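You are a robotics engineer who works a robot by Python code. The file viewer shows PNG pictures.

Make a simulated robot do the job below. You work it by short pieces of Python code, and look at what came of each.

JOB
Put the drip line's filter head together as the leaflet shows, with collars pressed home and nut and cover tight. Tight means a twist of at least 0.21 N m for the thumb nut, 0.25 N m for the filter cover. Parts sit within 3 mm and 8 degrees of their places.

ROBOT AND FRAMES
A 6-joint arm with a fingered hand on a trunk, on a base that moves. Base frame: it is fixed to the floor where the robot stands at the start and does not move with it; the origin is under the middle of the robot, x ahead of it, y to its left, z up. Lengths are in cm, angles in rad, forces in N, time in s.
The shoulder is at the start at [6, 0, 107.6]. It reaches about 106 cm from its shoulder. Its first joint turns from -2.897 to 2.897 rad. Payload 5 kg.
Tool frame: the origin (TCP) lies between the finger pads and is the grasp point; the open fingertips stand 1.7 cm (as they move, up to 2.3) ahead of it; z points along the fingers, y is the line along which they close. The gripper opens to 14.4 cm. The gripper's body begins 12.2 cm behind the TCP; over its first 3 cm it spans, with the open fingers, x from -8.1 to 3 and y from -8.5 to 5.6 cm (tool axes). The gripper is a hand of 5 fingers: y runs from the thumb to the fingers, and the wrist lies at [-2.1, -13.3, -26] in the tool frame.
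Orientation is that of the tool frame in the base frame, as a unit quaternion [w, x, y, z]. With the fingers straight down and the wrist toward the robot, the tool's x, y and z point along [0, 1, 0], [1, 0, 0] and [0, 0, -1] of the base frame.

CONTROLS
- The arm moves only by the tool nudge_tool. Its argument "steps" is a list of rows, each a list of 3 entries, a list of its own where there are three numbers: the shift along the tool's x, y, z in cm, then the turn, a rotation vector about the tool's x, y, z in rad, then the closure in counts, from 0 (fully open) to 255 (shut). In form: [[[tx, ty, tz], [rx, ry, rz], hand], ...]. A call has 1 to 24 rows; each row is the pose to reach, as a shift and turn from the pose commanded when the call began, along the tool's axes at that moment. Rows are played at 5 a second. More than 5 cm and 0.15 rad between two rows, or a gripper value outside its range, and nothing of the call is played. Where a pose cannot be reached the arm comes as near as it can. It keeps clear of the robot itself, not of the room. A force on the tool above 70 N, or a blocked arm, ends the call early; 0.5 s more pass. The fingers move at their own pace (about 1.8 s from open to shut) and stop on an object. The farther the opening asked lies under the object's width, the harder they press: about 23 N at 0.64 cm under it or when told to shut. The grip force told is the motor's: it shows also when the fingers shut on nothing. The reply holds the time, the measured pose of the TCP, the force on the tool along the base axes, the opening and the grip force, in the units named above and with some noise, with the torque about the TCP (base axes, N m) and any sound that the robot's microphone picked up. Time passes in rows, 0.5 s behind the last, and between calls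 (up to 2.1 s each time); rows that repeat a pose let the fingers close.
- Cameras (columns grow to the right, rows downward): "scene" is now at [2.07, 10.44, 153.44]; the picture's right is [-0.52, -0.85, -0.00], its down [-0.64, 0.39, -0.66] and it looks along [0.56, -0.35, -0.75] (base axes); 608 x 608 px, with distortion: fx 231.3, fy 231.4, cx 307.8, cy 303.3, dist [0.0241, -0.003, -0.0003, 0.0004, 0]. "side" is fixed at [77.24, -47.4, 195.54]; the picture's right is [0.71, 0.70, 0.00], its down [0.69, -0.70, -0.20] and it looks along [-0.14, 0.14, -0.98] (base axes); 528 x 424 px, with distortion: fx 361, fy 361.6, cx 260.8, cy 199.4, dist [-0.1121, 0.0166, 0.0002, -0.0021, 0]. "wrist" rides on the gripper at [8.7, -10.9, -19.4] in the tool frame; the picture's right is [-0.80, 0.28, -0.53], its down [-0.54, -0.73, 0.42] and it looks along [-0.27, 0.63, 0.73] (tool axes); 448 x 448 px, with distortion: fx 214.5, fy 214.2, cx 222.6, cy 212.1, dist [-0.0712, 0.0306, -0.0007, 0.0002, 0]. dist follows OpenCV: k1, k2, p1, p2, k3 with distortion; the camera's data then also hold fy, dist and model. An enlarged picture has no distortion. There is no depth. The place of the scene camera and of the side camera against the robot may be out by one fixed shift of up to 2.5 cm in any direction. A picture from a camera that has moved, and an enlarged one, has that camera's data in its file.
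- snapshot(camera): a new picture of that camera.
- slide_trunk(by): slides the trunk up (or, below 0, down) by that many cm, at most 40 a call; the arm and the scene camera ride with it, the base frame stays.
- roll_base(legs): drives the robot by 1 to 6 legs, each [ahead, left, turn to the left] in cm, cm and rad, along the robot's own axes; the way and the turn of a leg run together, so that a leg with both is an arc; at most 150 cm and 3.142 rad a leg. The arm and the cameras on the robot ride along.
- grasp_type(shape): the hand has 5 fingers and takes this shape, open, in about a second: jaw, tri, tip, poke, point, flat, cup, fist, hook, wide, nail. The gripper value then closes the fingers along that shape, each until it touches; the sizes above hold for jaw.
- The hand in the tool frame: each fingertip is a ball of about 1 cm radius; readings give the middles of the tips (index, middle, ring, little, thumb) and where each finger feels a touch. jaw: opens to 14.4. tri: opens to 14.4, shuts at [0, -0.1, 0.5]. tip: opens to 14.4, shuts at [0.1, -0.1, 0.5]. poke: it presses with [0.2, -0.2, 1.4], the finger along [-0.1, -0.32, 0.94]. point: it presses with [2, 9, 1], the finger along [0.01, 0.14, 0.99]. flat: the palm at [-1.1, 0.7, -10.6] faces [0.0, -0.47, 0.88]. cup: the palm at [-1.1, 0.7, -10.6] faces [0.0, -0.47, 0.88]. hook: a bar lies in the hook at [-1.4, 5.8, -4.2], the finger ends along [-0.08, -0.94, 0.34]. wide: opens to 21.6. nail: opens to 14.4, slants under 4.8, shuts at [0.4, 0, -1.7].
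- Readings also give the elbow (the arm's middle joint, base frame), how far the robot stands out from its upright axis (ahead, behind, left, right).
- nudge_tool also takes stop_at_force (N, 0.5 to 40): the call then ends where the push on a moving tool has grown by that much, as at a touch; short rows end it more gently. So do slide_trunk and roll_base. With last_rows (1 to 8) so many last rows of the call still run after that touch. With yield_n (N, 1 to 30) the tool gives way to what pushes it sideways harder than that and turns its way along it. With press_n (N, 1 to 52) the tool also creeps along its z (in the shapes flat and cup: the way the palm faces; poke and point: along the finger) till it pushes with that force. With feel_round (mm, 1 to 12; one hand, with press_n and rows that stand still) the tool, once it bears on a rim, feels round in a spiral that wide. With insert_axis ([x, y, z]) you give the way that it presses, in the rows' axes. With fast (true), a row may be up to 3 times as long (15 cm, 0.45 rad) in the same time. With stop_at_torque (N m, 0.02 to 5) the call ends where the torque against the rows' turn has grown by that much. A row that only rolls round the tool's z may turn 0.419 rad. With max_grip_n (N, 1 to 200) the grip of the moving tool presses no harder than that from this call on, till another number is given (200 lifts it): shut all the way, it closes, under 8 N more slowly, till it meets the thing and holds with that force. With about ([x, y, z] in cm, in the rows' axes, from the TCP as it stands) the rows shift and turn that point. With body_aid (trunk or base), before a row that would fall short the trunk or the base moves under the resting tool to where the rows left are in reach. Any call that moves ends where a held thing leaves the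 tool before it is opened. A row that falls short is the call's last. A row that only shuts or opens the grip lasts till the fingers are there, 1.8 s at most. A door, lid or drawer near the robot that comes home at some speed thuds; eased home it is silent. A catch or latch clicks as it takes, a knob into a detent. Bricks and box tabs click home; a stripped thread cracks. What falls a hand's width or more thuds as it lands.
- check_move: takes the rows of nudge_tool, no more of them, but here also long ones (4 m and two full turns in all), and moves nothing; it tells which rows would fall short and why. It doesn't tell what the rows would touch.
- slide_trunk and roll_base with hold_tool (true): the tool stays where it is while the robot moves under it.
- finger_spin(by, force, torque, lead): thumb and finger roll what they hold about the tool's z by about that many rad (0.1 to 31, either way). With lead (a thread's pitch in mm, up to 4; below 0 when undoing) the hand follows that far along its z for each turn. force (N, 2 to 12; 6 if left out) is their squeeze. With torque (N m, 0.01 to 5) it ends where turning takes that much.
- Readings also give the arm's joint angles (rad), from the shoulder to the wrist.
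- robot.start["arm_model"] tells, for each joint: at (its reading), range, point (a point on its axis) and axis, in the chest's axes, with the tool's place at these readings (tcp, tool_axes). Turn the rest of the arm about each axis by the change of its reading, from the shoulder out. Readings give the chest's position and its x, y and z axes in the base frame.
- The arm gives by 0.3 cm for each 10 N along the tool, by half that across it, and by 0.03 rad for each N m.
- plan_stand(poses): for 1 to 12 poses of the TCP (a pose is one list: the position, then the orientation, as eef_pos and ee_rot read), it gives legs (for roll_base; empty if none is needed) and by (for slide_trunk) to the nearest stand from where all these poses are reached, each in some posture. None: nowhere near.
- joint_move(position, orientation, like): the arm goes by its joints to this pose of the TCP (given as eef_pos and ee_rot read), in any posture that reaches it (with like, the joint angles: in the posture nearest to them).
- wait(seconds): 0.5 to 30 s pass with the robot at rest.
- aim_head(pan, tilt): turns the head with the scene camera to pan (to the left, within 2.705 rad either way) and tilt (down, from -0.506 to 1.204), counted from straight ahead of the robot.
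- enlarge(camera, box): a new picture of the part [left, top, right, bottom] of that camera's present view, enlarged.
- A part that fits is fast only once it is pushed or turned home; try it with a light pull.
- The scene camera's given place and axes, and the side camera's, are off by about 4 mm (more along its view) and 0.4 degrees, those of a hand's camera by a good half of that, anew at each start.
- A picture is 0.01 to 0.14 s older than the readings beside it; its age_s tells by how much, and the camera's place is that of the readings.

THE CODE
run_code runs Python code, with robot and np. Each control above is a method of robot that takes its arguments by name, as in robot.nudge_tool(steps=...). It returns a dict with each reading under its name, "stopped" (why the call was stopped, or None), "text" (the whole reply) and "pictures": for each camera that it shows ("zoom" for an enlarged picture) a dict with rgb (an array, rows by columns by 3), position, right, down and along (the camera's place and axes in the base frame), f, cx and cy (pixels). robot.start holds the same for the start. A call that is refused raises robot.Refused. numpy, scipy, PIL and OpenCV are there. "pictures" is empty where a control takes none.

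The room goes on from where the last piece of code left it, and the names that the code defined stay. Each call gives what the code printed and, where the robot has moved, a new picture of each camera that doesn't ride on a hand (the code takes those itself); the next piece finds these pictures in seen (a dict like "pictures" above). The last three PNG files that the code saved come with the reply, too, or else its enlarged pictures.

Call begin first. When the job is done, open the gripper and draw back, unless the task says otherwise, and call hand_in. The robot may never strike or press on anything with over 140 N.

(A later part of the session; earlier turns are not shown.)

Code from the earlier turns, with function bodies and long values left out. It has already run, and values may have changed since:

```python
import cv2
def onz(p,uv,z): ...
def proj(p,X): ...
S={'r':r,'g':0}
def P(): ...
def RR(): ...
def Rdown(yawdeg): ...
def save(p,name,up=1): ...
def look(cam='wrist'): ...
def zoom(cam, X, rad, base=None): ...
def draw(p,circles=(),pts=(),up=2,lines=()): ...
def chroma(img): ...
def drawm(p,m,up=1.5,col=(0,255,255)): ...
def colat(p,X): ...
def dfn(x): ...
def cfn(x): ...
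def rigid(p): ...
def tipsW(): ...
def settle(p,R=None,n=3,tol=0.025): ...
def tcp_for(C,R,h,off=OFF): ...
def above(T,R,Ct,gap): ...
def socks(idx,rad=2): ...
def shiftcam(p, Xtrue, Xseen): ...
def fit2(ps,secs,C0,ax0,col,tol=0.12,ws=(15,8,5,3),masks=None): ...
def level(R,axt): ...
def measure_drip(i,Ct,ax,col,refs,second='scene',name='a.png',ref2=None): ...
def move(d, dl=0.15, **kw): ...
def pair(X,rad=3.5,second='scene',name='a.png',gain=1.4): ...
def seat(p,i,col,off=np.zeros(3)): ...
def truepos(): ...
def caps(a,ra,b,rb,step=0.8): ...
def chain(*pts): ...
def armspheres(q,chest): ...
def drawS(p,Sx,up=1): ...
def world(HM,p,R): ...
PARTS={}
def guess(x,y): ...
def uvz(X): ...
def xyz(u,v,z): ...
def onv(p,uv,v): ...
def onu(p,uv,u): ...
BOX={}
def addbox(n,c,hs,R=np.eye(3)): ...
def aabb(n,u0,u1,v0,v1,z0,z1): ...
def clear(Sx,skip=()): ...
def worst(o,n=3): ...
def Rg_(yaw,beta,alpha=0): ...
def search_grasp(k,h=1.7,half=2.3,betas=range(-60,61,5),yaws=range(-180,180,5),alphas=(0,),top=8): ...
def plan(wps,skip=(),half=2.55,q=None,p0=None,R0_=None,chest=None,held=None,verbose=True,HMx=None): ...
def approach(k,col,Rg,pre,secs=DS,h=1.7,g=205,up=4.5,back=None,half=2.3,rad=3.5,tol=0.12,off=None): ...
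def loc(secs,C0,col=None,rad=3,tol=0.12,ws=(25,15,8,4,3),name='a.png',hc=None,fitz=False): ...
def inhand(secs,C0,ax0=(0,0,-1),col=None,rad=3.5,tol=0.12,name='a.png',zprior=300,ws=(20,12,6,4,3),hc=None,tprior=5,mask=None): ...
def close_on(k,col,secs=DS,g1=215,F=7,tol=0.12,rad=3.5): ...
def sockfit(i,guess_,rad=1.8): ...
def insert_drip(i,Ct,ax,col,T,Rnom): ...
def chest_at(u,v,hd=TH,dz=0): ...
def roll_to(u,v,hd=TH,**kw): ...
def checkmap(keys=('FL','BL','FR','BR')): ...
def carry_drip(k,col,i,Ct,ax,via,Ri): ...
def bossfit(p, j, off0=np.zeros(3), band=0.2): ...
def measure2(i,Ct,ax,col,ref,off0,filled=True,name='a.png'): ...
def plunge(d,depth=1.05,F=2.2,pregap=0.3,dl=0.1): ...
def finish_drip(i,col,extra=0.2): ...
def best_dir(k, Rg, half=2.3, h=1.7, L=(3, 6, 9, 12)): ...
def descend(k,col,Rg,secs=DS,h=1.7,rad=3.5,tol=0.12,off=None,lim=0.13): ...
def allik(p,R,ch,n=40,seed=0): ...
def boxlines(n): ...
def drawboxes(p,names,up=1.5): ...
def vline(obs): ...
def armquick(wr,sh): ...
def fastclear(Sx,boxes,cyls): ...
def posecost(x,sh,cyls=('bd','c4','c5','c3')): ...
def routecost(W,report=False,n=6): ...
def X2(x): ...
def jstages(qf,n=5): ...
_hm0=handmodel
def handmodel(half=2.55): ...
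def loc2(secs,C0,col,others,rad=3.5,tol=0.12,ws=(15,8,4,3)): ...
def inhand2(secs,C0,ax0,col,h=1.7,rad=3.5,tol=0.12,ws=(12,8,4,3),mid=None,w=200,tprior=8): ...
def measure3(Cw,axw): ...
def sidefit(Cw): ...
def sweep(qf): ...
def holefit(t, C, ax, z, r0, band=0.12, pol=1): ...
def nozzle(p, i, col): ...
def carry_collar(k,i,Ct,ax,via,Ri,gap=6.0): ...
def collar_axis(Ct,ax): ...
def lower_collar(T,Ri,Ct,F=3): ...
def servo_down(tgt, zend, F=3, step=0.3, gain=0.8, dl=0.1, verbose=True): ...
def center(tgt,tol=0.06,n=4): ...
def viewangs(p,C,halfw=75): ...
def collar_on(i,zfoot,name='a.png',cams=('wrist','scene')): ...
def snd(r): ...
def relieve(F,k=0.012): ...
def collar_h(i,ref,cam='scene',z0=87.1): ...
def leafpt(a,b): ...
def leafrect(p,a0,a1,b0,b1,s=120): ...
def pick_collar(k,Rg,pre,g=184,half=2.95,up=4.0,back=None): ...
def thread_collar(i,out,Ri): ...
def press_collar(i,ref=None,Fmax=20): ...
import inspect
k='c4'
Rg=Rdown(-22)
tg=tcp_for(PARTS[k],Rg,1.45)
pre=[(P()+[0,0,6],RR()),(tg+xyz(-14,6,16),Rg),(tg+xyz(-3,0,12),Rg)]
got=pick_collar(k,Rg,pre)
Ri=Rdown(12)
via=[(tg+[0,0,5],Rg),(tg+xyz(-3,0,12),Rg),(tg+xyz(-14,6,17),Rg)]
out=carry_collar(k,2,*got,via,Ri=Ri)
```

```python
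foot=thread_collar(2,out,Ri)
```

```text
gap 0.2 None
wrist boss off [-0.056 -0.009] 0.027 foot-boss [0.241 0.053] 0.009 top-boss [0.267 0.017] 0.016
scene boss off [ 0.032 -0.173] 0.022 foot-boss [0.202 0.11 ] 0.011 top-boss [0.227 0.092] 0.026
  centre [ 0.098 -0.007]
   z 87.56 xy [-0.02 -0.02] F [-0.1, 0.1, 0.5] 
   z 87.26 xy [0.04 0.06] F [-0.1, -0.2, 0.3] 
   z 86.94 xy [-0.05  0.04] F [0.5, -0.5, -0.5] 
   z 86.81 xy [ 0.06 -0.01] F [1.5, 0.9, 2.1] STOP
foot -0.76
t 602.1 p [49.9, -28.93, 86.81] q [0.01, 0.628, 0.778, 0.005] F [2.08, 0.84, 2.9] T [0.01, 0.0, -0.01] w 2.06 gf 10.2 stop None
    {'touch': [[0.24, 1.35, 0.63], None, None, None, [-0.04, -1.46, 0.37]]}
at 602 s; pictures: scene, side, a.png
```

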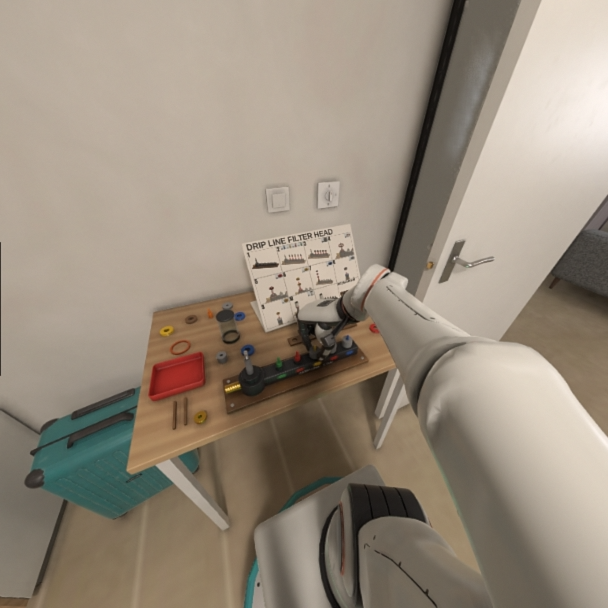

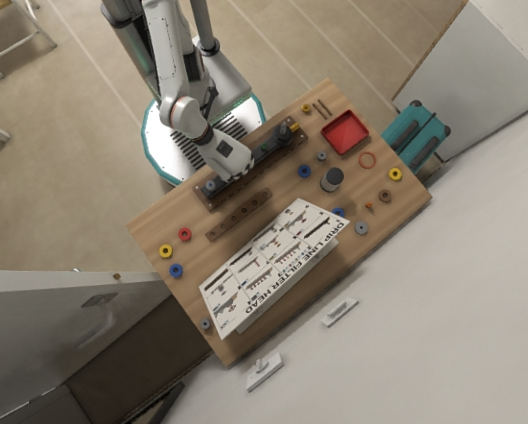

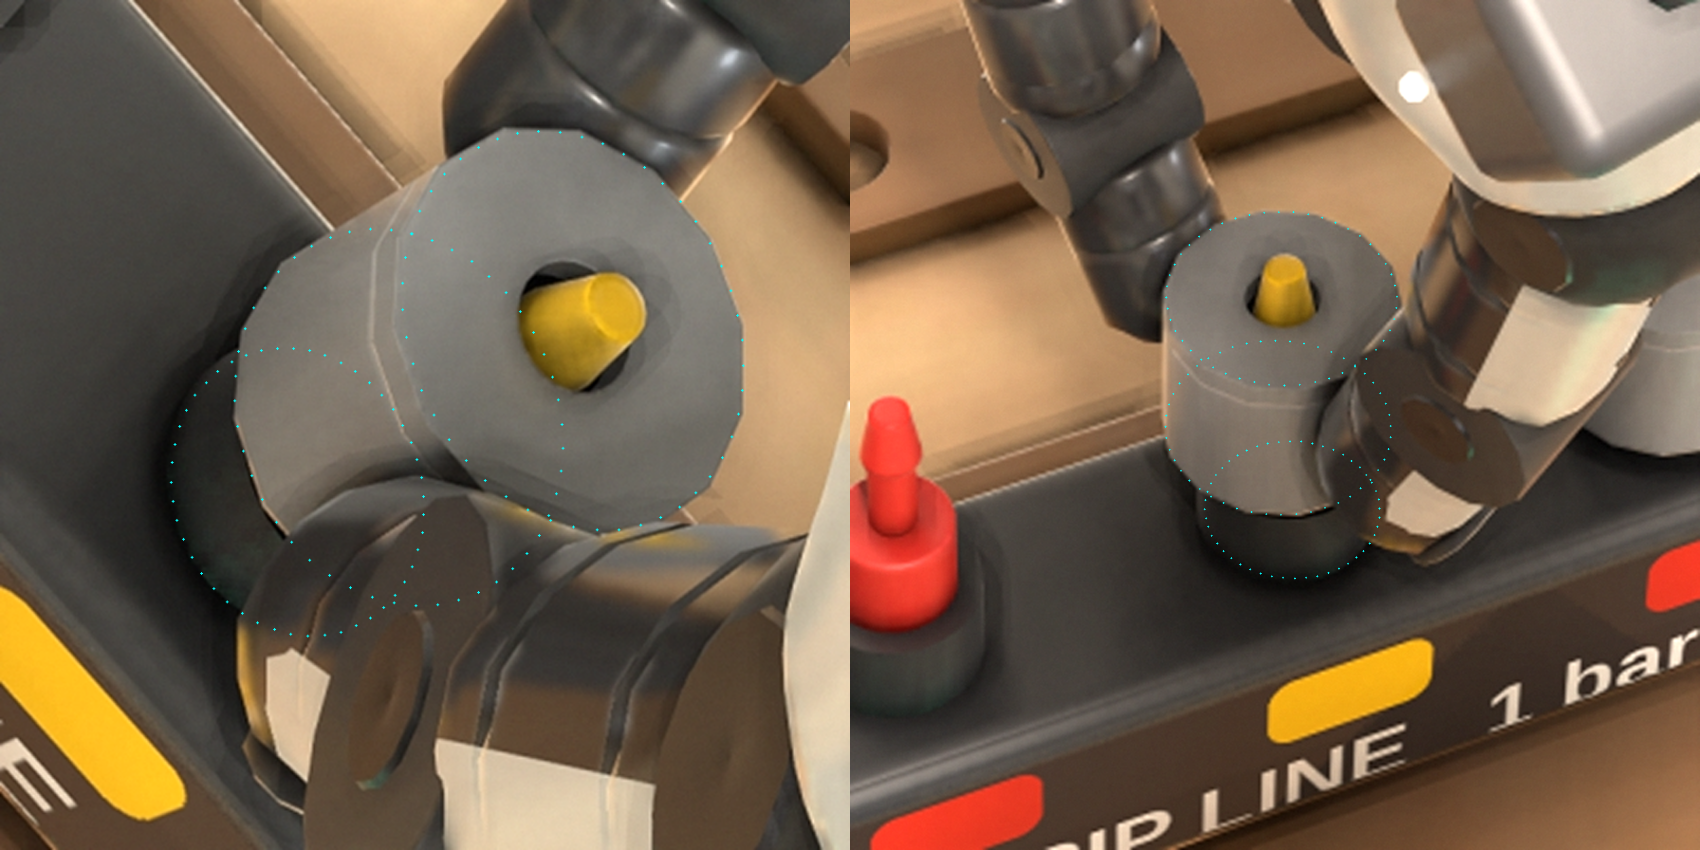

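```python
print(press_collar(2,1))
```

```text
press [(np.float64(-0.06), [0.0, 0.0, 5.0]), (np.float64(-0.15), [0.0, 2.0, 12.0]), (np.float64(-0.17), [-2.0, 1.0, 15.0]), (np.float64(-0.2), [-1.0, 1.0, 19.0]), (np.float64(-0.13), [-1.0, 2.0, 21.0])]
pull [(np.float64(-0.09), np.float64(13.3)), (np.float64(-0.01), np.float64(5.8)), (np.float64(0.03), np.float64(0.7)), (np.float64(0.05), np.float64(-1.0)), (np.float64(0.05), np.float64(-1.5)), (np.float64(0.11), np.float64(-7.0))]
scene collar top z 87.10 lateral 0.02 0.006 0.042
True
at 623 s; pictures: scene, side, a.png
```

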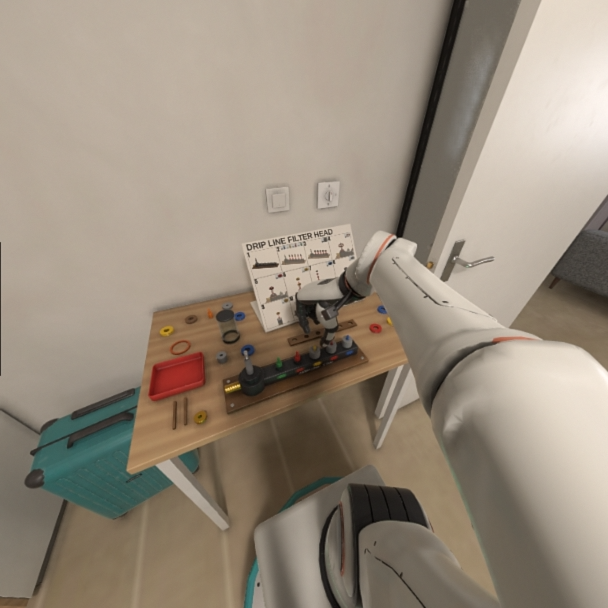

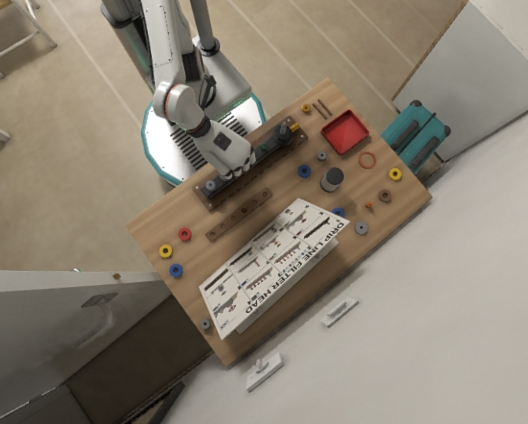

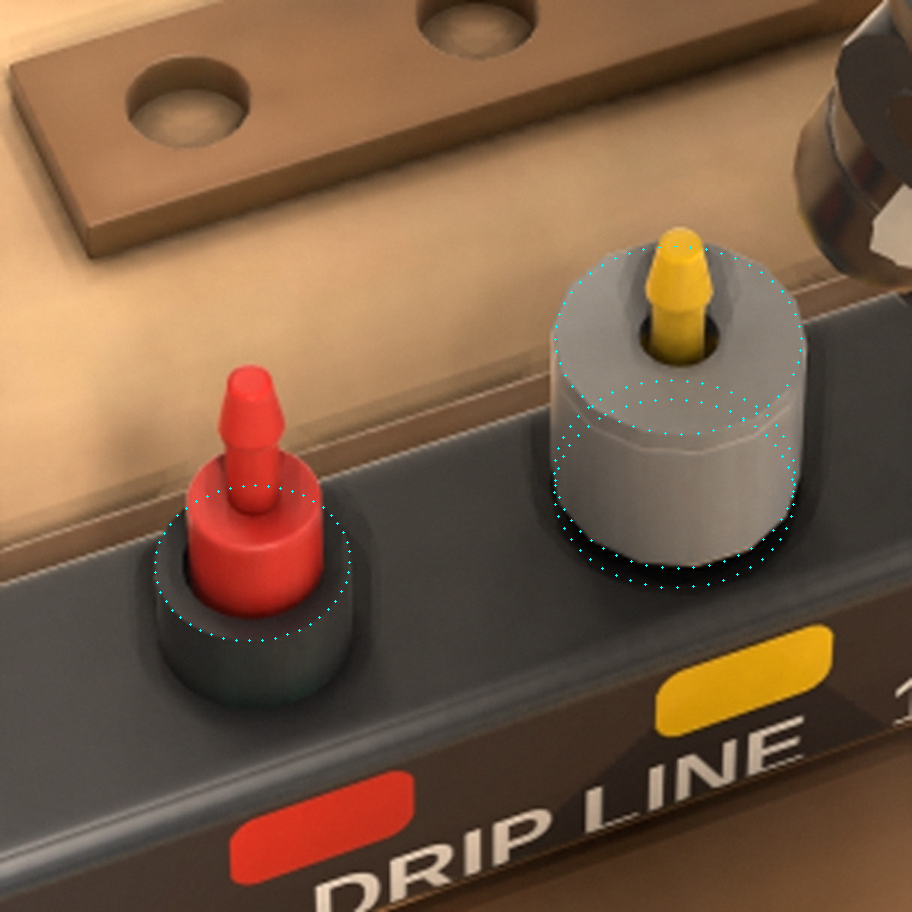

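```python
k='c5'
res=search_grasp(k,h=1.45,half=2.95,betas=[0],yaws=range(-40,61,5))
for c,y,b,a,w in res: print(y,round(c,1),w)
for yaw in [-20,-10,0,10]:
    Rg=Rdown(yaw);tg=tcp_for(PARTS[k],Rg,1.45)
    pre=[(P()+[0,0,6],RR()),(tg+xyz(-21,6,16),Rg),(tg+xyz(-4,0,12),Rg)]
    print('yaw',yaw);plan(pre+[(tg+[0,0,4],Rg),(tg,Rg)],skip=(k,),half=2.95)
```

```text
-40 0.8 [('leaflet', 0.8), ('gus2', 0.9), ('table', 2.8)]
-35 0.9 [('leaflet', 0.9), ('gus2', 1.5), ('table', 2.8)]
-30 1.1 [('leaflet', 1.1), ('gus2', 2.3), ('table', 2.8)]
-25 1.3 [('leaflet', 1.3), ('table', 2.8), ('gus2', 3.4)]
-20 1.6 [('leaflet', 1.6), ('table', 2.8), ('foot', 4.2)]
-15 1.9 [('leaflet', 1.9), ('table', 2.8), ('door', 3.9)]
-10 2.2 [('leaflet', 2.2), ('table', 2.8), ('door', 3.2)]
-5 2.5 [('leaflet', 2.5), ('door', 2.7), ('table', 2.8)]
0 2.3 [('handle', 2.3), ('door', 2.4), ('table', 2.8)]
5 1.4 [('handle', 1.4), ('door', 2.4), ('table', 2.8)]
10 0.6 [('handle', 0.6), ('door', 2.6), ('table', 2.8)]
15 -0.1 [('handle', -0.1), ('table', 2.8), ('leaflet', 2.9)]
20 -0.4 [('handle', -0.4), ('table', 2.8), ('leaflet', 2.9)]
25 -0.5 [('handle', -0.5), ('leaflet', 2.8), ('table', 2.8)]
30 -0.3 [('handle', -0.3), ('leaflet', 2.7), ('table', 2.8)]
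35 0.2 [('handle', 0.2), ('leaflet', 2.6), ('table', 2.8)]
40 0.9 [('handle', 0.9), ('leaflet', 2.6), ('foot', 2.8)]
45 1.8 [('handle', 1.8), ('leaflet', 2.5), ('foot', 2.6)]
50 2.4 [('leaflet', 2.4), ('foot', 2.5), ('handle', 2.8)]
55 2.3 [('leaflet', 2.3), ('foot', 2.3), ('table', 2.9)]
60 2.1 [('leaflet', 2.1), ('foot', 2.2), ('table', 2.9)]
yaw -20
0 ok  err 0.0 step 0.05 J6 1.18 marg 0.36 hand [('d2n', 5.0), ('d3n', 6.1), ('k2', 6.2)] arm [('table', 21.4), ('plateB', 24.6)] [ 0.48 -0.48  2.11  0.18  1.28 -1.33]
1 ok  err 0.0 step 0.05 J6 1.13 marg 0.48 hand [('door', 5.4), ('latch', 5.5), ('d4n', 8.2)] arm [('door', 10.0), ('handle', 19.6)] [ 0.82  0.16  1.5   0.12  1.13 -1.06]
2 ok  err 0.0 step 0.12 J6 1.12 marg 0.73 hand [('leaflet', 3.7), ('door', 4.3), ('latch', 5.7)] arm [('door', 2.5), ('handle', 12.5)] [ 0.69  0.74  0.76 -0.03  1.26 -0.89]
3 ok  err 0.0 step 0.03 J6 1.12 marg 0.72 hand [('leaflet', 1.4), ('door', 4.7), ('table', 6.1)] arm [('door', 2.8), ('handle', 7.8)] [ 0.66  0.86  0.75  0.02  1.12 -0.85]
4 ok  err 0.0 step 0.06 J6 1.01 marg 0.77 hand [('leaflet', 1.4), ('table', 2.1), ('foot', 4.2)] arm [('door', 4.7), ('latch', 6.4)] [ 0.66  0.86  0.85  0.08  1.01 -0.85]
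yaw -10
0 ok  err 0.0 step 0.05 J6 1.18 marg 0.36 hand [('d2n', 5.0), ('d3n', 6.1), ('k2', 6.2)] arm [('table', 21.4), ('plateB', 24.6)] [ 0.48 -0.48  2.11  0.18  1.28 -1.33]
1 ok  err 0.0 step 0.06 J6 1.24 marg 0.48 hand [('door', 5.5), ('latch', 6.2), ('d4n', 8.2)] arm [('door', 8.0), ('handle', 18.0)] [ 0.85  0.22  1.44  0.17  1.26 -1.3 ]
2 BAD err 0.0 step 0.15 J6 1.25 marg 0.57 hand [('door', 2.1), ('leaflet', 3.0), ('latch', 6.1)] arm [('door', 0.3), ('handle', 10.9)] [ 0.72  0.83  0.6   0.01  1.43 -1.13]
3 BAD err 0.0 step 0.03 J6 1.28 marg 0.56 hand [('leaflet', 2.1), ('door', 2.7), ('table', 6.1)] arm [('door', 0.9), ('handle', 5.7)] [ 0.68  0.95  0.59  0.06  1.28 -1.09]
4 ok  err 0.0 step 0.07 J6 1.16 marg 0.63 hand [('table', 2.1), ('leaflet', 2.1), ('foot', 4.7)] arm [('door', 3.1), ('handle', 4.4)] [ 0.68  0.94  0.72  0.13  1.16 -1.1 ]
yaw 0
0 ok  err 0.0 step 0.05 J6 1.18 marg 0.36 hand [('d2n', 5.0), ('d3n', 6.1), ('k2', 6.2)] arm [('table', 21.4), ('plateB', 24.6)] [ 0.48 -0.48  2.11  0.18  1.28 -1.33]
1 ok  err 0.0 step 0.07 J6 1.28 marg 0.48 hand [('door', 5.1), ('latch', 6.7), ('d4n', 8.2)] arm [('door', 5.9), ('handle', 16.4)] [ 0.87  0.28  1.36  0.18  1.4  -1.53]
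2 BAD err 0.2 step 0.34 J6 1.40 marg 0.17 hand [('door', 0.2), ('leaflet', 2.3), ('latch', 6.7)] arm [('door', -1.7), ('handle', 9.6)] [ 0.74  1.06  0.21 -0.05  1.73 -1.35]
3 BAD err 0.2 step 0.03 J6 1.58 marg 0.17 hand [('door', 1.5), ('leaflet', 2.4), ('handle', 5.7)] arm [('door', -0.4), ('handle', 4.0)] [ 0.7   1.17  0.21  0.01  1.58 -1.31]
4 ok  err 0.0 step 0.15 J6 1.38 marg 0.32 hand [('table', 2.1), ('leaflet', 2.8), ('handle', 4.1)] arm [('door', 2.2), ('handle', 2.3)] [ 0.7   1.07  0.48  0.11  1.38 -1.32]
yaw 10
0 ok  err 0.0 step 0.05 J6 1.18 marg 0.36 hand [('d2n', 5.0), ('d3n', 6.1), ('k2', 6.2)] arm [('table', 21.4), ('plateB', 24.6)] [ 0.48 -0.48  2.11  0.18  1.28 -1.33]
1 ok  err 0.0 step 0.08 J6 1.29 marg 0.49 hand [('door', 4.8), ('latch', 7.3), ('d4n', 8.2)] arm [('door', 3.7), ('handle', 15.1)] [ 0.88  0.35  1.26  0.16  1.56 -1.74]
2 BAD err 1.6 step 0.24 J6 1.56 marg 0.17 hand [('door', -1.5), ('leaflet', 1.7), ('handle', 7.2)] arm [('door', -3.4), ('handle', 8.6)] [ 0.75  1.07  0.21 -0.01  1.8  -1.55]
3 BAD err 1.7 step 0.03 J6 1.64 marg 0.17 hand [('door', 1.3), ('leaflet', 1.7), ('handle', 4.3)] arm [('door', -1.4), ('handle', 2.8)] [ 0.72  1.17  0.21  0.06  1.64 -1.51]
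4 BAD err 1.3 step 0.03 J6 1.61 marg 0.17 hand [('table', 2.1), ('handle', 2.4), ('leaflet', 2.6)] arm [('handle', 0.9), ('door', 1.1)] [ 0.72  1.22  0.21  0.07  1.61 -1.52]
at 623 s; pictures: none, as the robot has not moved
```

```python
Rg=Rdown(-18);tg=tcp_for(PARTS[k],Rg,1.45)
pre=[(P()+[0,0,6],RR()),(tg+xyz(-21,6,15),Rg),(tg+xyz(-10,0,8),Rg),(tg+xyz(-3,0,6),Rg)]
ok=plan(pre+[(tg+[0,0,4],Rg),(tg,Rg)],skip=(k,),half=2.95)
if ok: got=pick_collar(k,Rg,pre)
```

```text
0 ok  err 0.0 step 0.05 J6 1.18 marg 0.36 hand [('d2n', 5.0), ('d3n', 6.1), ('k2', 6.2)] arm [('table', 21.4), ('plateB', 24.6)] [ 0.48 -0.48  2.11  0.18  1.28 -1.33]
1 ok  err 0.0 step 0.05 J6 1.13 marg 0.48 hand [('latch', 5.4), ('door', 5.5), ('d4n', 7.9)] arm [('door', 9.6), ('handle', 18.6)] [ 0.82  0.17  1.51  0.15  1.13 -1.11]
2 ok  err 0.0 step 0.06 J6 1.07 marg 1.09 hand [('door', 3.0), ('leaflet', 4.4), ('handle', 4.9)] arm [('door', 1.2), ('latch', 9.3)] [ 0.76  0.56  1.15  0.14  1.07 -1.04]
3 ok  err 0.0 step 0.08 J6 1.08 marg 0.84 hand [('leaflet', 2.9), ('door', 3.0), ('handle', 5.2)] arm [('door', 1.2), ('handle', 8.3)] [ 0.69  0.76  0.87  0.06  1.12 -0.94]
4 ok  err 0.0 step 0.08 J6 1.13 marg 0.69 hand [('leaflet', 1.6), ('door', 5.2), ('table', 6.1)] arm [('door', 3.3), ('handle', 7.4)] [ 0.66  0.87  0.73  0.03  1.15 -0.9 ]
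5 ok  err 0.0 step 0.06 J6 1.03 marg 0.75 hand [('leaflet', 1.6), ('table', 2.1), ('foot', 4.3)] arm [('door', 4.3), ('latch', 6.1)] [ 0.66  0.87  0.83  0.09  1.03 -0.91]
loc [ 76.725 -69.639  80.02 ] (0.75, [128], 0.74)
loc [ 76.765 -69.686  80.02 ] (0.98, [102], 0.63)
  offset in tool [-0.075 -0.084  0.12 ]
loc [ 76.757 -69.659  80.02 ] (0.95, [114], 0.71)
  offset in tool [ 0.036 -0.024 -0.14 ]
loc [ 76.878 -69.427  80.02 ] (0.53, [105], 0.82)
  offset in tool [ 0.033 -0.106 -0.07 ]
t 653.1 p [76.92, -69.51, 81.9] q [0.0, 0.81, 0.586, 0.0] F [-0.02, -0.05, -0.18] T [-0.01, -0.03, 0.0] w 2.05 gf 10.4 stop None
    {'touch': [[0.11, 1.3, 0.67], None, None, None, [-0.1, -1.5, 0.36]], "joints allow a turn about the tool's z of": [1.396, -0.349]}
    tips [[0.16, 1.99, 0.55], [-1.15, -0.36, -8.19], [-3.6, -0.8, -9.12], [-5.19, -0.79, -9.97], [0.02, -2.3, 0.36]] J [0.656, 0.85, 0.0, 0.86, 0.093, 1.018, -0.895]
inhand C [ 0.03  -0.126  1.88 ] ax [ 0.001 -0.002 -1.   ] tilt deg 0.2 (0.5, [103], 0.83)
at 654 s; pictures: scene, side, a.png, b.png
```

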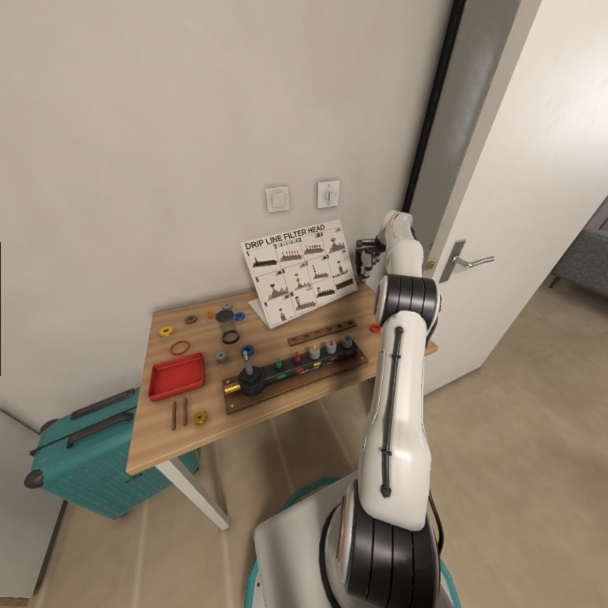

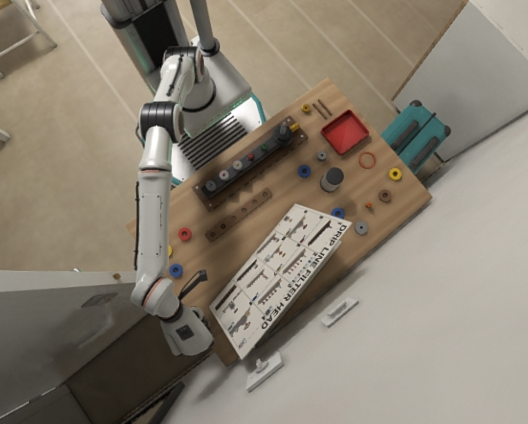

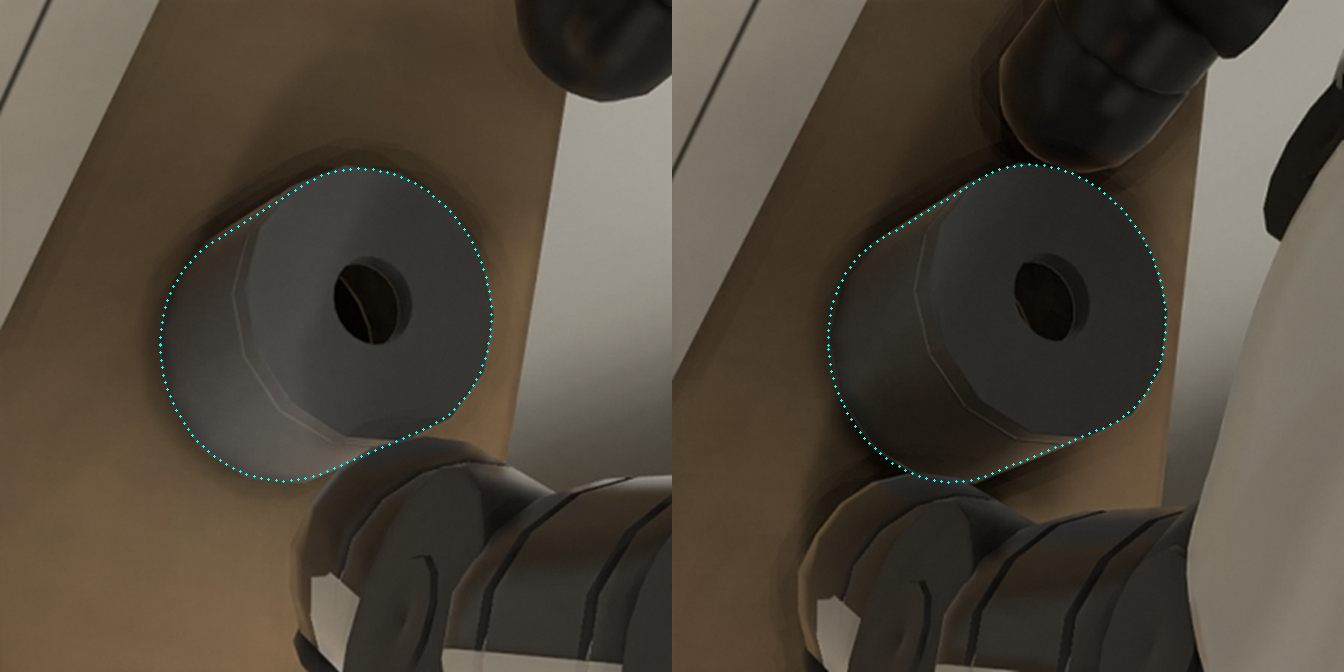

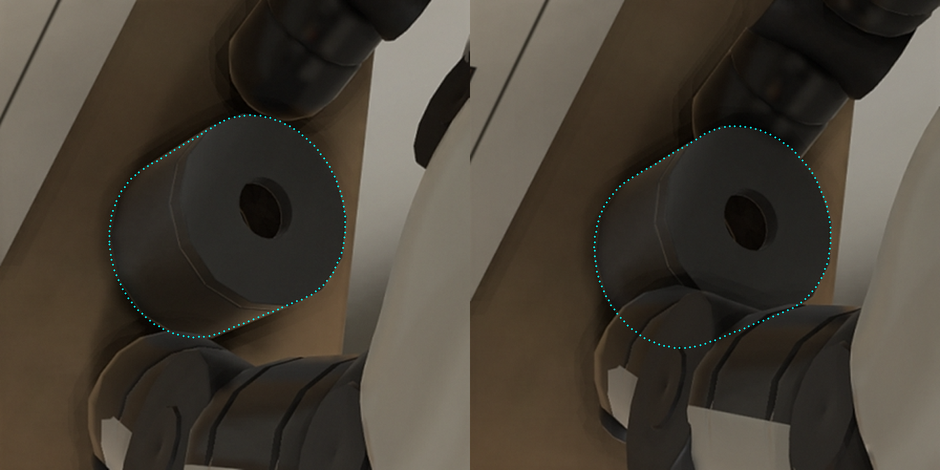

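```python
print(BOX['leaflet'],BOX['foot'],BOX['gus1'],BOX['gus2'])
print([k for k in S.keys()])
p1=zoom('side',xyz(85,-45,92),32);p2=zoom('scene',xyz(82,-50,92),24);p3=look('wrist')
save(np.hstack([cv2.resize(p1['rgb'],(900,900)),cv2.resize(p2['rgb'],(900,900))]),'a.png');save(p3['rgb'],'b.png',2)
```

```text
(array([ 75.523, -42.819,  93.639]), array([ 0.5, 21.1, 15.2]), array([[ 0.858,  0.097,  0.505],
       [-0.084,  0.995, -0.049],
       [-0.507, -0.   ,  0.862]])) (array([ 77.4  , -42.653,  80.2  ]), array([ 9.6 , 21.1 ,  0.35]), array([[ 0.995,  0.099,  0.   ],
       [-0.099,  0.995,  0.   ],
       [ 0.   ,  0.   ,  1.   ]])) (array([ 82.004, -30.651,  90.   ]), array([ 5.2,  0.4, 10. ]), array([[ 0.995,  0.099,  0.   ],
       [-0.099,  0.995,  0.   ],
       [ 0.   ,  0.   ,  1.   ]])) (array([ 79.439, -55.529,  90.   ]), array([ 5.2,  0.4, 10. ]), array([[ 0.995,  0.099,  0.   ],
       [-0.099,  0.995,  0.   ],
       [ 0.   ,  0.   ,  1.   ]]))
['r', 'g', 'lastp', 'im', 'lastt', 'plan_q', 'plan_c', 'e', 'ims']
at 654 s; pictures: a.png, b.png
```

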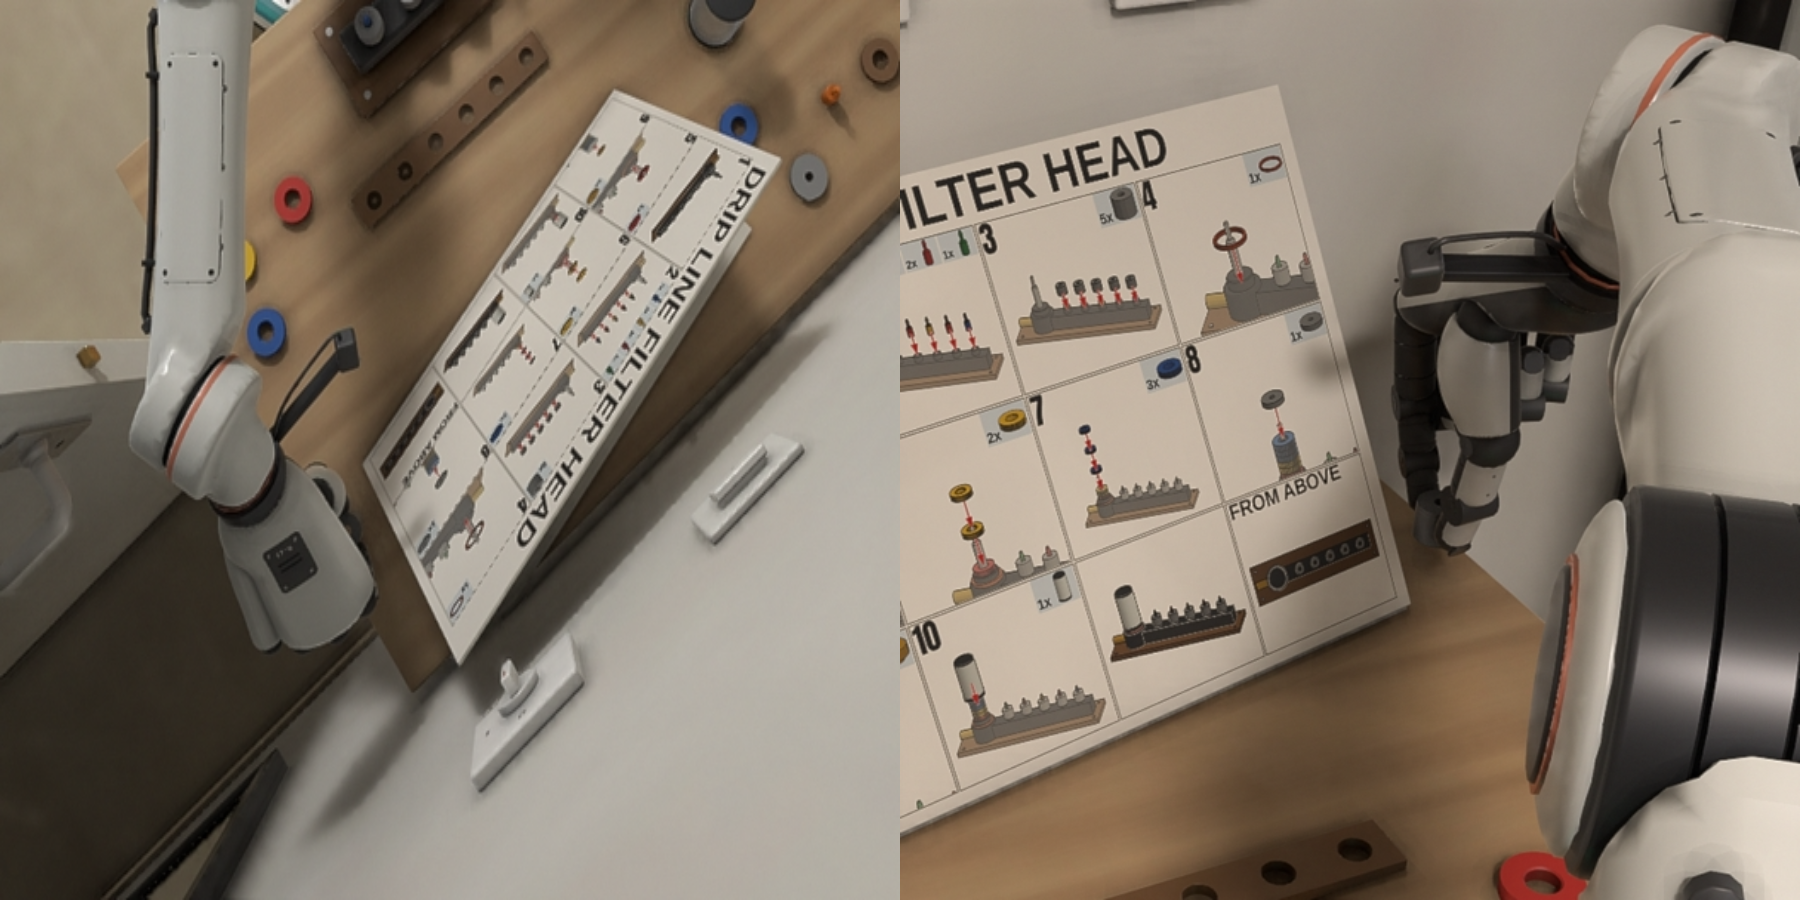

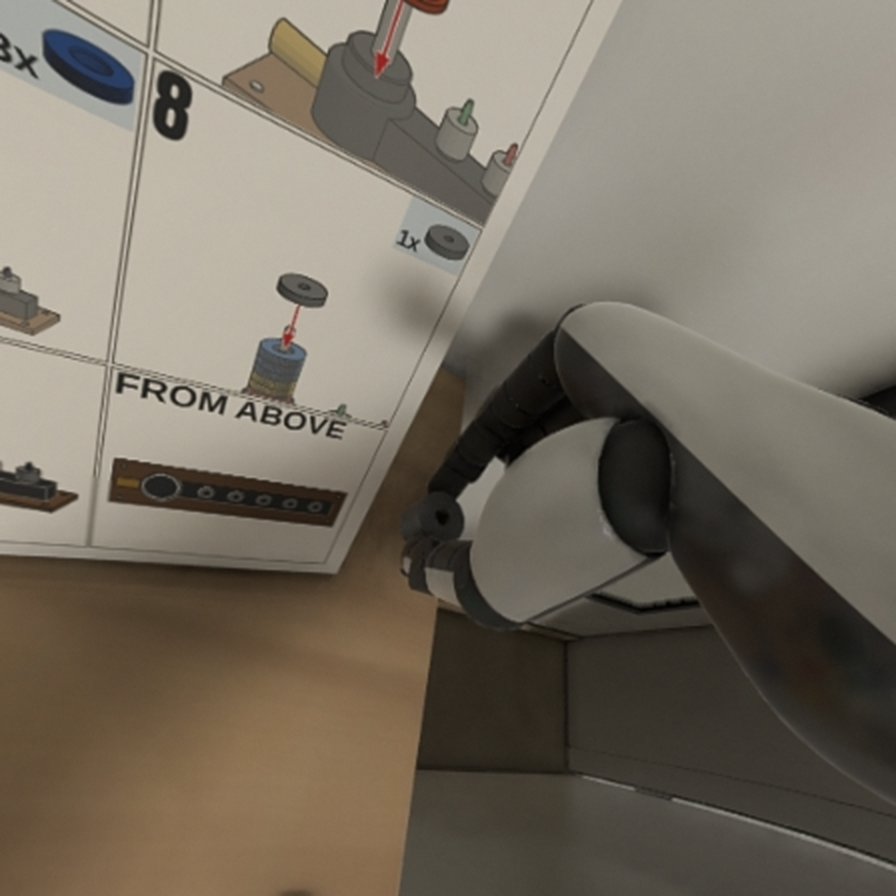

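```python
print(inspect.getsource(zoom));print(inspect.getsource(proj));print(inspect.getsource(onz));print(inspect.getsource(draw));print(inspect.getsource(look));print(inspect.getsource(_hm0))
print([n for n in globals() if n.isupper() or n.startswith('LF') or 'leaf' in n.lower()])
ps=robot.start['pictures']['side'];print({k:v for k,v in ps.items() if k!='rgb'})
pn=look('side');print({k:v for k,v in pn.items() if k!='rgb'})
a=cv2.resize(ps['rgb'][170:400,170:400],None,fx=4,fy=4,interpolation=cv2.INTER_CUBIC);b=cv2.resize(pn['rgb'][170:400,170:400],None,fx=4,fy=4,interpolation=cv2.INTER_CUBIC)
save(np.hstack([a,b]),'a.png')
```

```text
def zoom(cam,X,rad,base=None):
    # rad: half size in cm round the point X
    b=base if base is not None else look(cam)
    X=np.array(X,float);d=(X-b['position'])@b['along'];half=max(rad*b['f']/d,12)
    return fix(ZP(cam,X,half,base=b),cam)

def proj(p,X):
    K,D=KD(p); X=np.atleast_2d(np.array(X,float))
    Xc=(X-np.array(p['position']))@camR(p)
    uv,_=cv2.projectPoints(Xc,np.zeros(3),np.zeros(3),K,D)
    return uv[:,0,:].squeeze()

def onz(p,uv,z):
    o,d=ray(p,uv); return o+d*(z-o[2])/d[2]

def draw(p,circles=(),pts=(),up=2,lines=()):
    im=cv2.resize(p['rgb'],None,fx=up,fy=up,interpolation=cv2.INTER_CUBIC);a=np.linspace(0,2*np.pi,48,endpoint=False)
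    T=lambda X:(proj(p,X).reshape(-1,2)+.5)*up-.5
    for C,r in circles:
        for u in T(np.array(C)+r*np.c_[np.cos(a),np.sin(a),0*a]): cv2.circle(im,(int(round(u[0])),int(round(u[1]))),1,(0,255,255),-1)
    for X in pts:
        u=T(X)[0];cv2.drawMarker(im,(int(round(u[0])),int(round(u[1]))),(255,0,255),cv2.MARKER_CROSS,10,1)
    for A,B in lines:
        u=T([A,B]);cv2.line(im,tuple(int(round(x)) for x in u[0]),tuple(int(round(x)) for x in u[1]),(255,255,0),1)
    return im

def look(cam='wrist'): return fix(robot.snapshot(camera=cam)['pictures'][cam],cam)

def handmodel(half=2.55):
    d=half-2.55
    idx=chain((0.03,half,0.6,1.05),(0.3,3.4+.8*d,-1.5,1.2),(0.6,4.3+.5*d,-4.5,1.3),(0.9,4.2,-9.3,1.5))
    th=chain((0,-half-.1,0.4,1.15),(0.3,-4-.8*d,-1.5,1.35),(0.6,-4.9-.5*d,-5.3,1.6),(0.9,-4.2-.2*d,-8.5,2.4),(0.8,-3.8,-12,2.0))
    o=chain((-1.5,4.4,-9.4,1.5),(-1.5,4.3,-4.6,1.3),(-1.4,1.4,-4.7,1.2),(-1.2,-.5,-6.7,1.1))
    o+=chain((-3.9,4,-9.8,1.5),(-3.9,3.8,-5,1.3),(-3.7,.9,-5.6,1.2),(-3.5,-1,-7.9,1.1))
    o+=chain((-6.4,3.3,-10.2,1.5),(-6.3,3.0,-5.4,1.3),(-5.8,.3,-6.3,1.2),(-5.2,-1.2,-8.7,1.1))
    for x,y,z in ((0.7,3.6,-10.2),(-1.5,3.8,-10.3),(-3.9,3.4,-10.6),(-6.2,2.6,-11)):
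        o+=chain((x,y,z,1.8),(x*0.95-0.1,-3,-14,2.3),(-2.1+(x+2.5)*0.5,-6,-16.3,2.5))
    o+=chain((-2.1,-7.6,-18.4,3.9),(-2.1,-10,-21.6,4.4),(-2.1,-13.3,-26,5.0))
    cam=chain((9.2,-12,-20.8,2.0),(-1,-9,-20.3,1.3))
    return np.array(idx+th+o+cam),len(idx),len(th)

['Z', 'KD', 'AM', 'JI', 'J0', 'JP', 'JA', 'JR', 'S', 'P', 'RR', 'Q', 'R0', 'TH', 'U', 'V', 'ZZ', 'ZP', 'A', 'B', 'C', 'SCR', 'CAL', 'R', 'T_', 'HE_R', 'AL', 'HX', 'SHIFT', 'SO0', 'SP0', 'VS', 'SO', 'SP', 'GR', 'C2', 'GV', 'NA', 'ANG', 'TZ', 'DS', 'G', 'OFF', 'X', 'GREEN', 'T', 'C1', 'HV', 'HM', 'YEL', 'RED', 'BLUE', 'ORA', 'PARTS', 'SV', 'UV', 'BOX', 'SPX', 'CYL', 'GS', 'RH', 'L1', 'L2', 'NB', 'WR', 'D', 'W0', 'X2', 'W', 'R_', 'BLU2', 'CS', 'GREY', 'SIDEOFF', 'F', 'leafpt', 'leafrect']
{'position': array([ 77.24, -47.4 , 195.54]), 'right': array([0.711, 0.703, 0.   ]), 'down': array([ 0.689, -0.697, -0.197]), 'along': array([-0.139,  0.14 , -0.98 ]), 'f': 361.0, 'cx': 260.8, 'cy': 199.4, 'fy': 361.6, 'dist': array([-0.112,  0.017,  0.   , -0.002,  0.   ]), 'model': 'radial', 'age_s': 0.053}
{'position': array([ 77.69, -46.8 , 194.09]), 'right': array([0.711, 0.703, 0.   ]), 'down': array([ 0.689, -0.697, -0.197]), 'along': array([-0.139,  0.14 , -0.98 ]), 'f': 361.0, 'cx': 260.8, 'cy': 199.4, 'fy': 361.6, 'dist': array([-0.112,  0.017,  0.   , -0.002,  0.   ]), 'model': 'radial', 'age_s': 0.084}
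at 654 s; pictures: a.png
```

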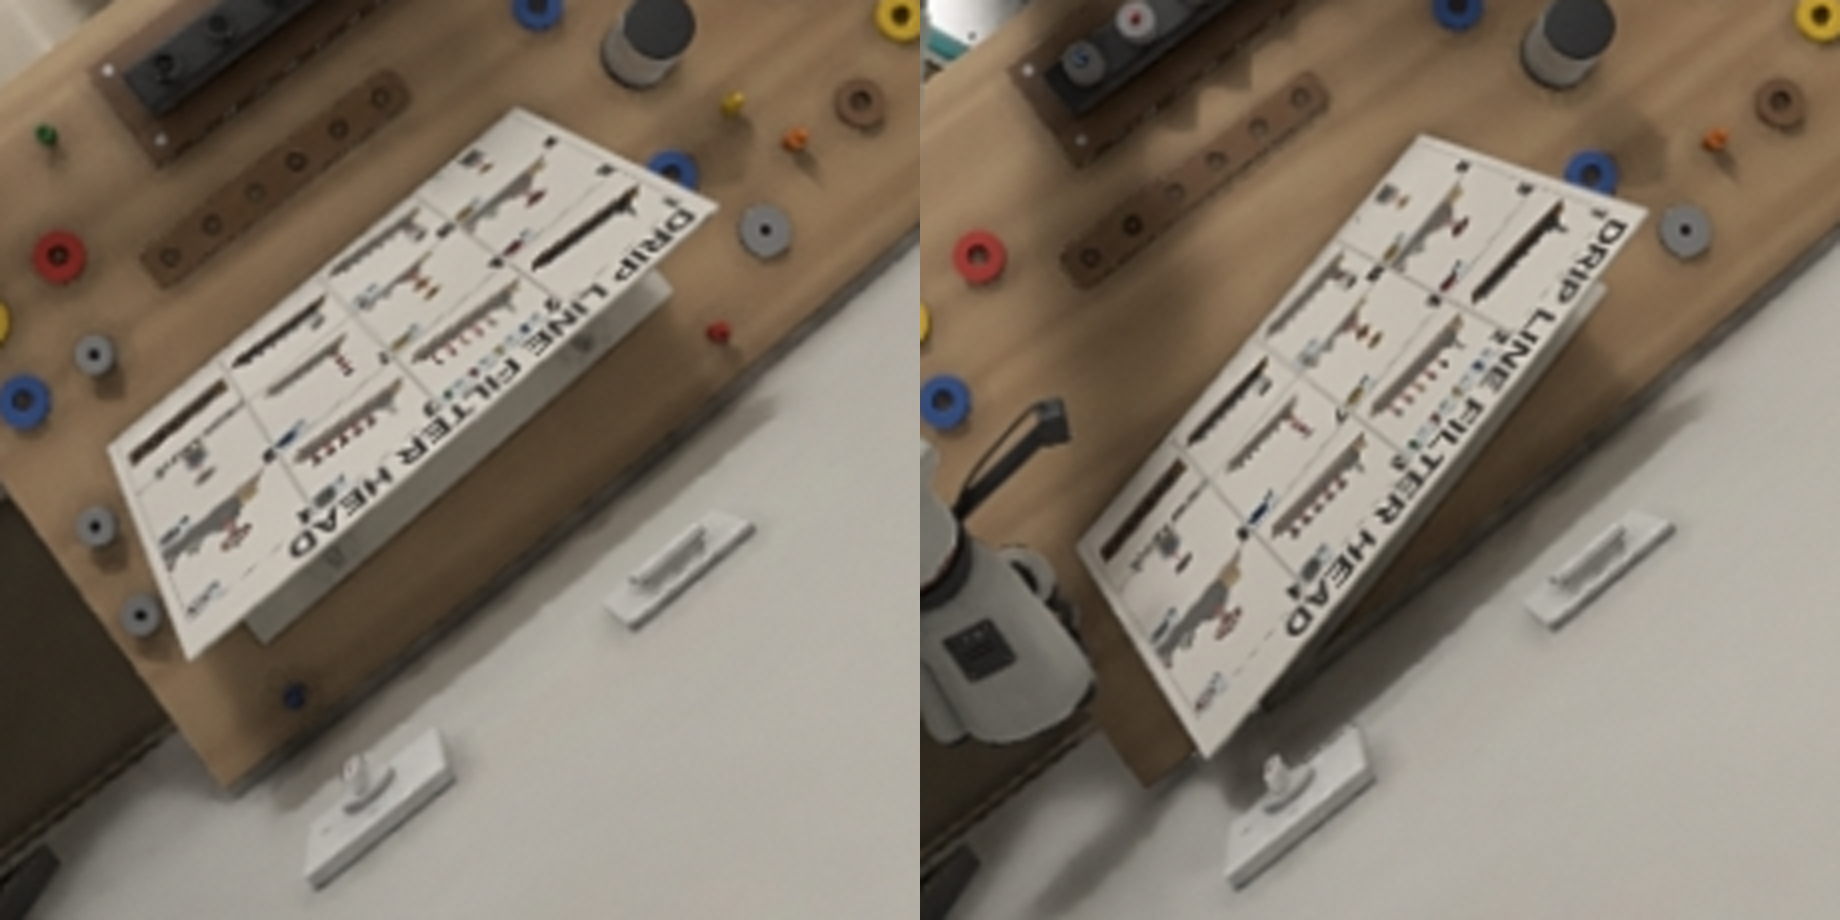

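```python
def px(x,y): return np.array([170+(x+.5)/4-.5,170+(y+.5)/4-.5])
old=[px(515,107),px(719,205),px(188,660),px(107,447)];new=[px(1422-920,134),px(1648-920,210),px(1207-920,760),px(1076-920,545)]
zs=[80.4,106.5,106.5,80.4]
Xo=np.array([onz(pn,u,z) for u,z in zip(old,zs)]);Xn=np.array([onz(pn,u,z) for u,z in zip(new,zs)])
print('old uvz',np.array([uvz(x) for x in Xo]));print('new uvz',np.array([uvz(x) for x in Xn]))
def rig2(A,B):
    a=A[:,:2]-A[:,:2].mean(0);b=B[:,:2]-B[:,:2].mean(0);th=np.arctan2((a[:,0]*b[:,1]-a[:,1]*b[:,0]).sum(),(a*b).sum());Rz=np.array([[np.cos(th),-np.sin(th)],[np.sin(th),np.cos(th)]])
    return th,Rz,B[:,:2].mean(0)-Rz@A[:,:2].mean(0)
th,Rz,tt=rig2(Xo,Xn);print(np.degrees(th),'res',(Xo[:,:2]@Rz.T+tt-Xn[:,:2]).round(2),'centre shift',uvz(Xn.mean(0))-uvz(Xo.mean(0)))
c,hs,R=BOX['leaflet'];print('model corners',np.array([uvz(c+R@(hs*[0,sy,sz])) for sy,sz in [(1,-1),(1,1),(-1,1),(-1,-1)]]))
Wm=world(handmodel(2.1)[0],P(),RR())
def drawsph(p,W,up=1):
    im=cv2.resize(p['rgb'],None,fx=up,fy=up)
    for w in W:
        u=(proj(p,w[:3])+.5)*up-.5;d=(w[:3]-p['position'])@p['along'];cv2.circle(im,(int(u[0]),int(u[1])),int(w[3]*p['f']/d*up),(0,255,255),1)
    return im
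p1=zoom('side',P()+[-5,0,12],18);p2=zoom('scene',P()+[-3,0,10],16)
save(np.hstack([cv2.resize(drawsph(p1,Wm),(900,900)),cv2.resize(drawsph(p2,Wm),(900,900))]),'a.png')
```

```text
old uvz [[ 71.695 -12.062  80.4  ]
 [ 86.86  -11.507 106.5  ]
 [ 88.315 -53.345 106.5  ]
 [ 73.247 -53.844  80.4  ]]
new uvz [[ 72.771 -14.281  80.4  ]
 [ 87.444 -11.265 106.5  ]
 [ 96.352 -52.202 106.5  ]
 [ 81.511 -55.239  80.4  ]]
10.043224503798983 res [[-0.07 -0.1 ]
 [ 0.12  0.05]
 [-0.06  0.07]
 [ 0.02 -0.02]] centre shift [ 4.49  -0.557  0.   ]
model corners [[ 72.038 -11.789  80.531]
 [ 87.454 -11.254 106.726]
 [ 88.882 -53.43  106.747]
 [ 73.466 -53.964  80.551]]
at 654 s; pictures: a.png
```

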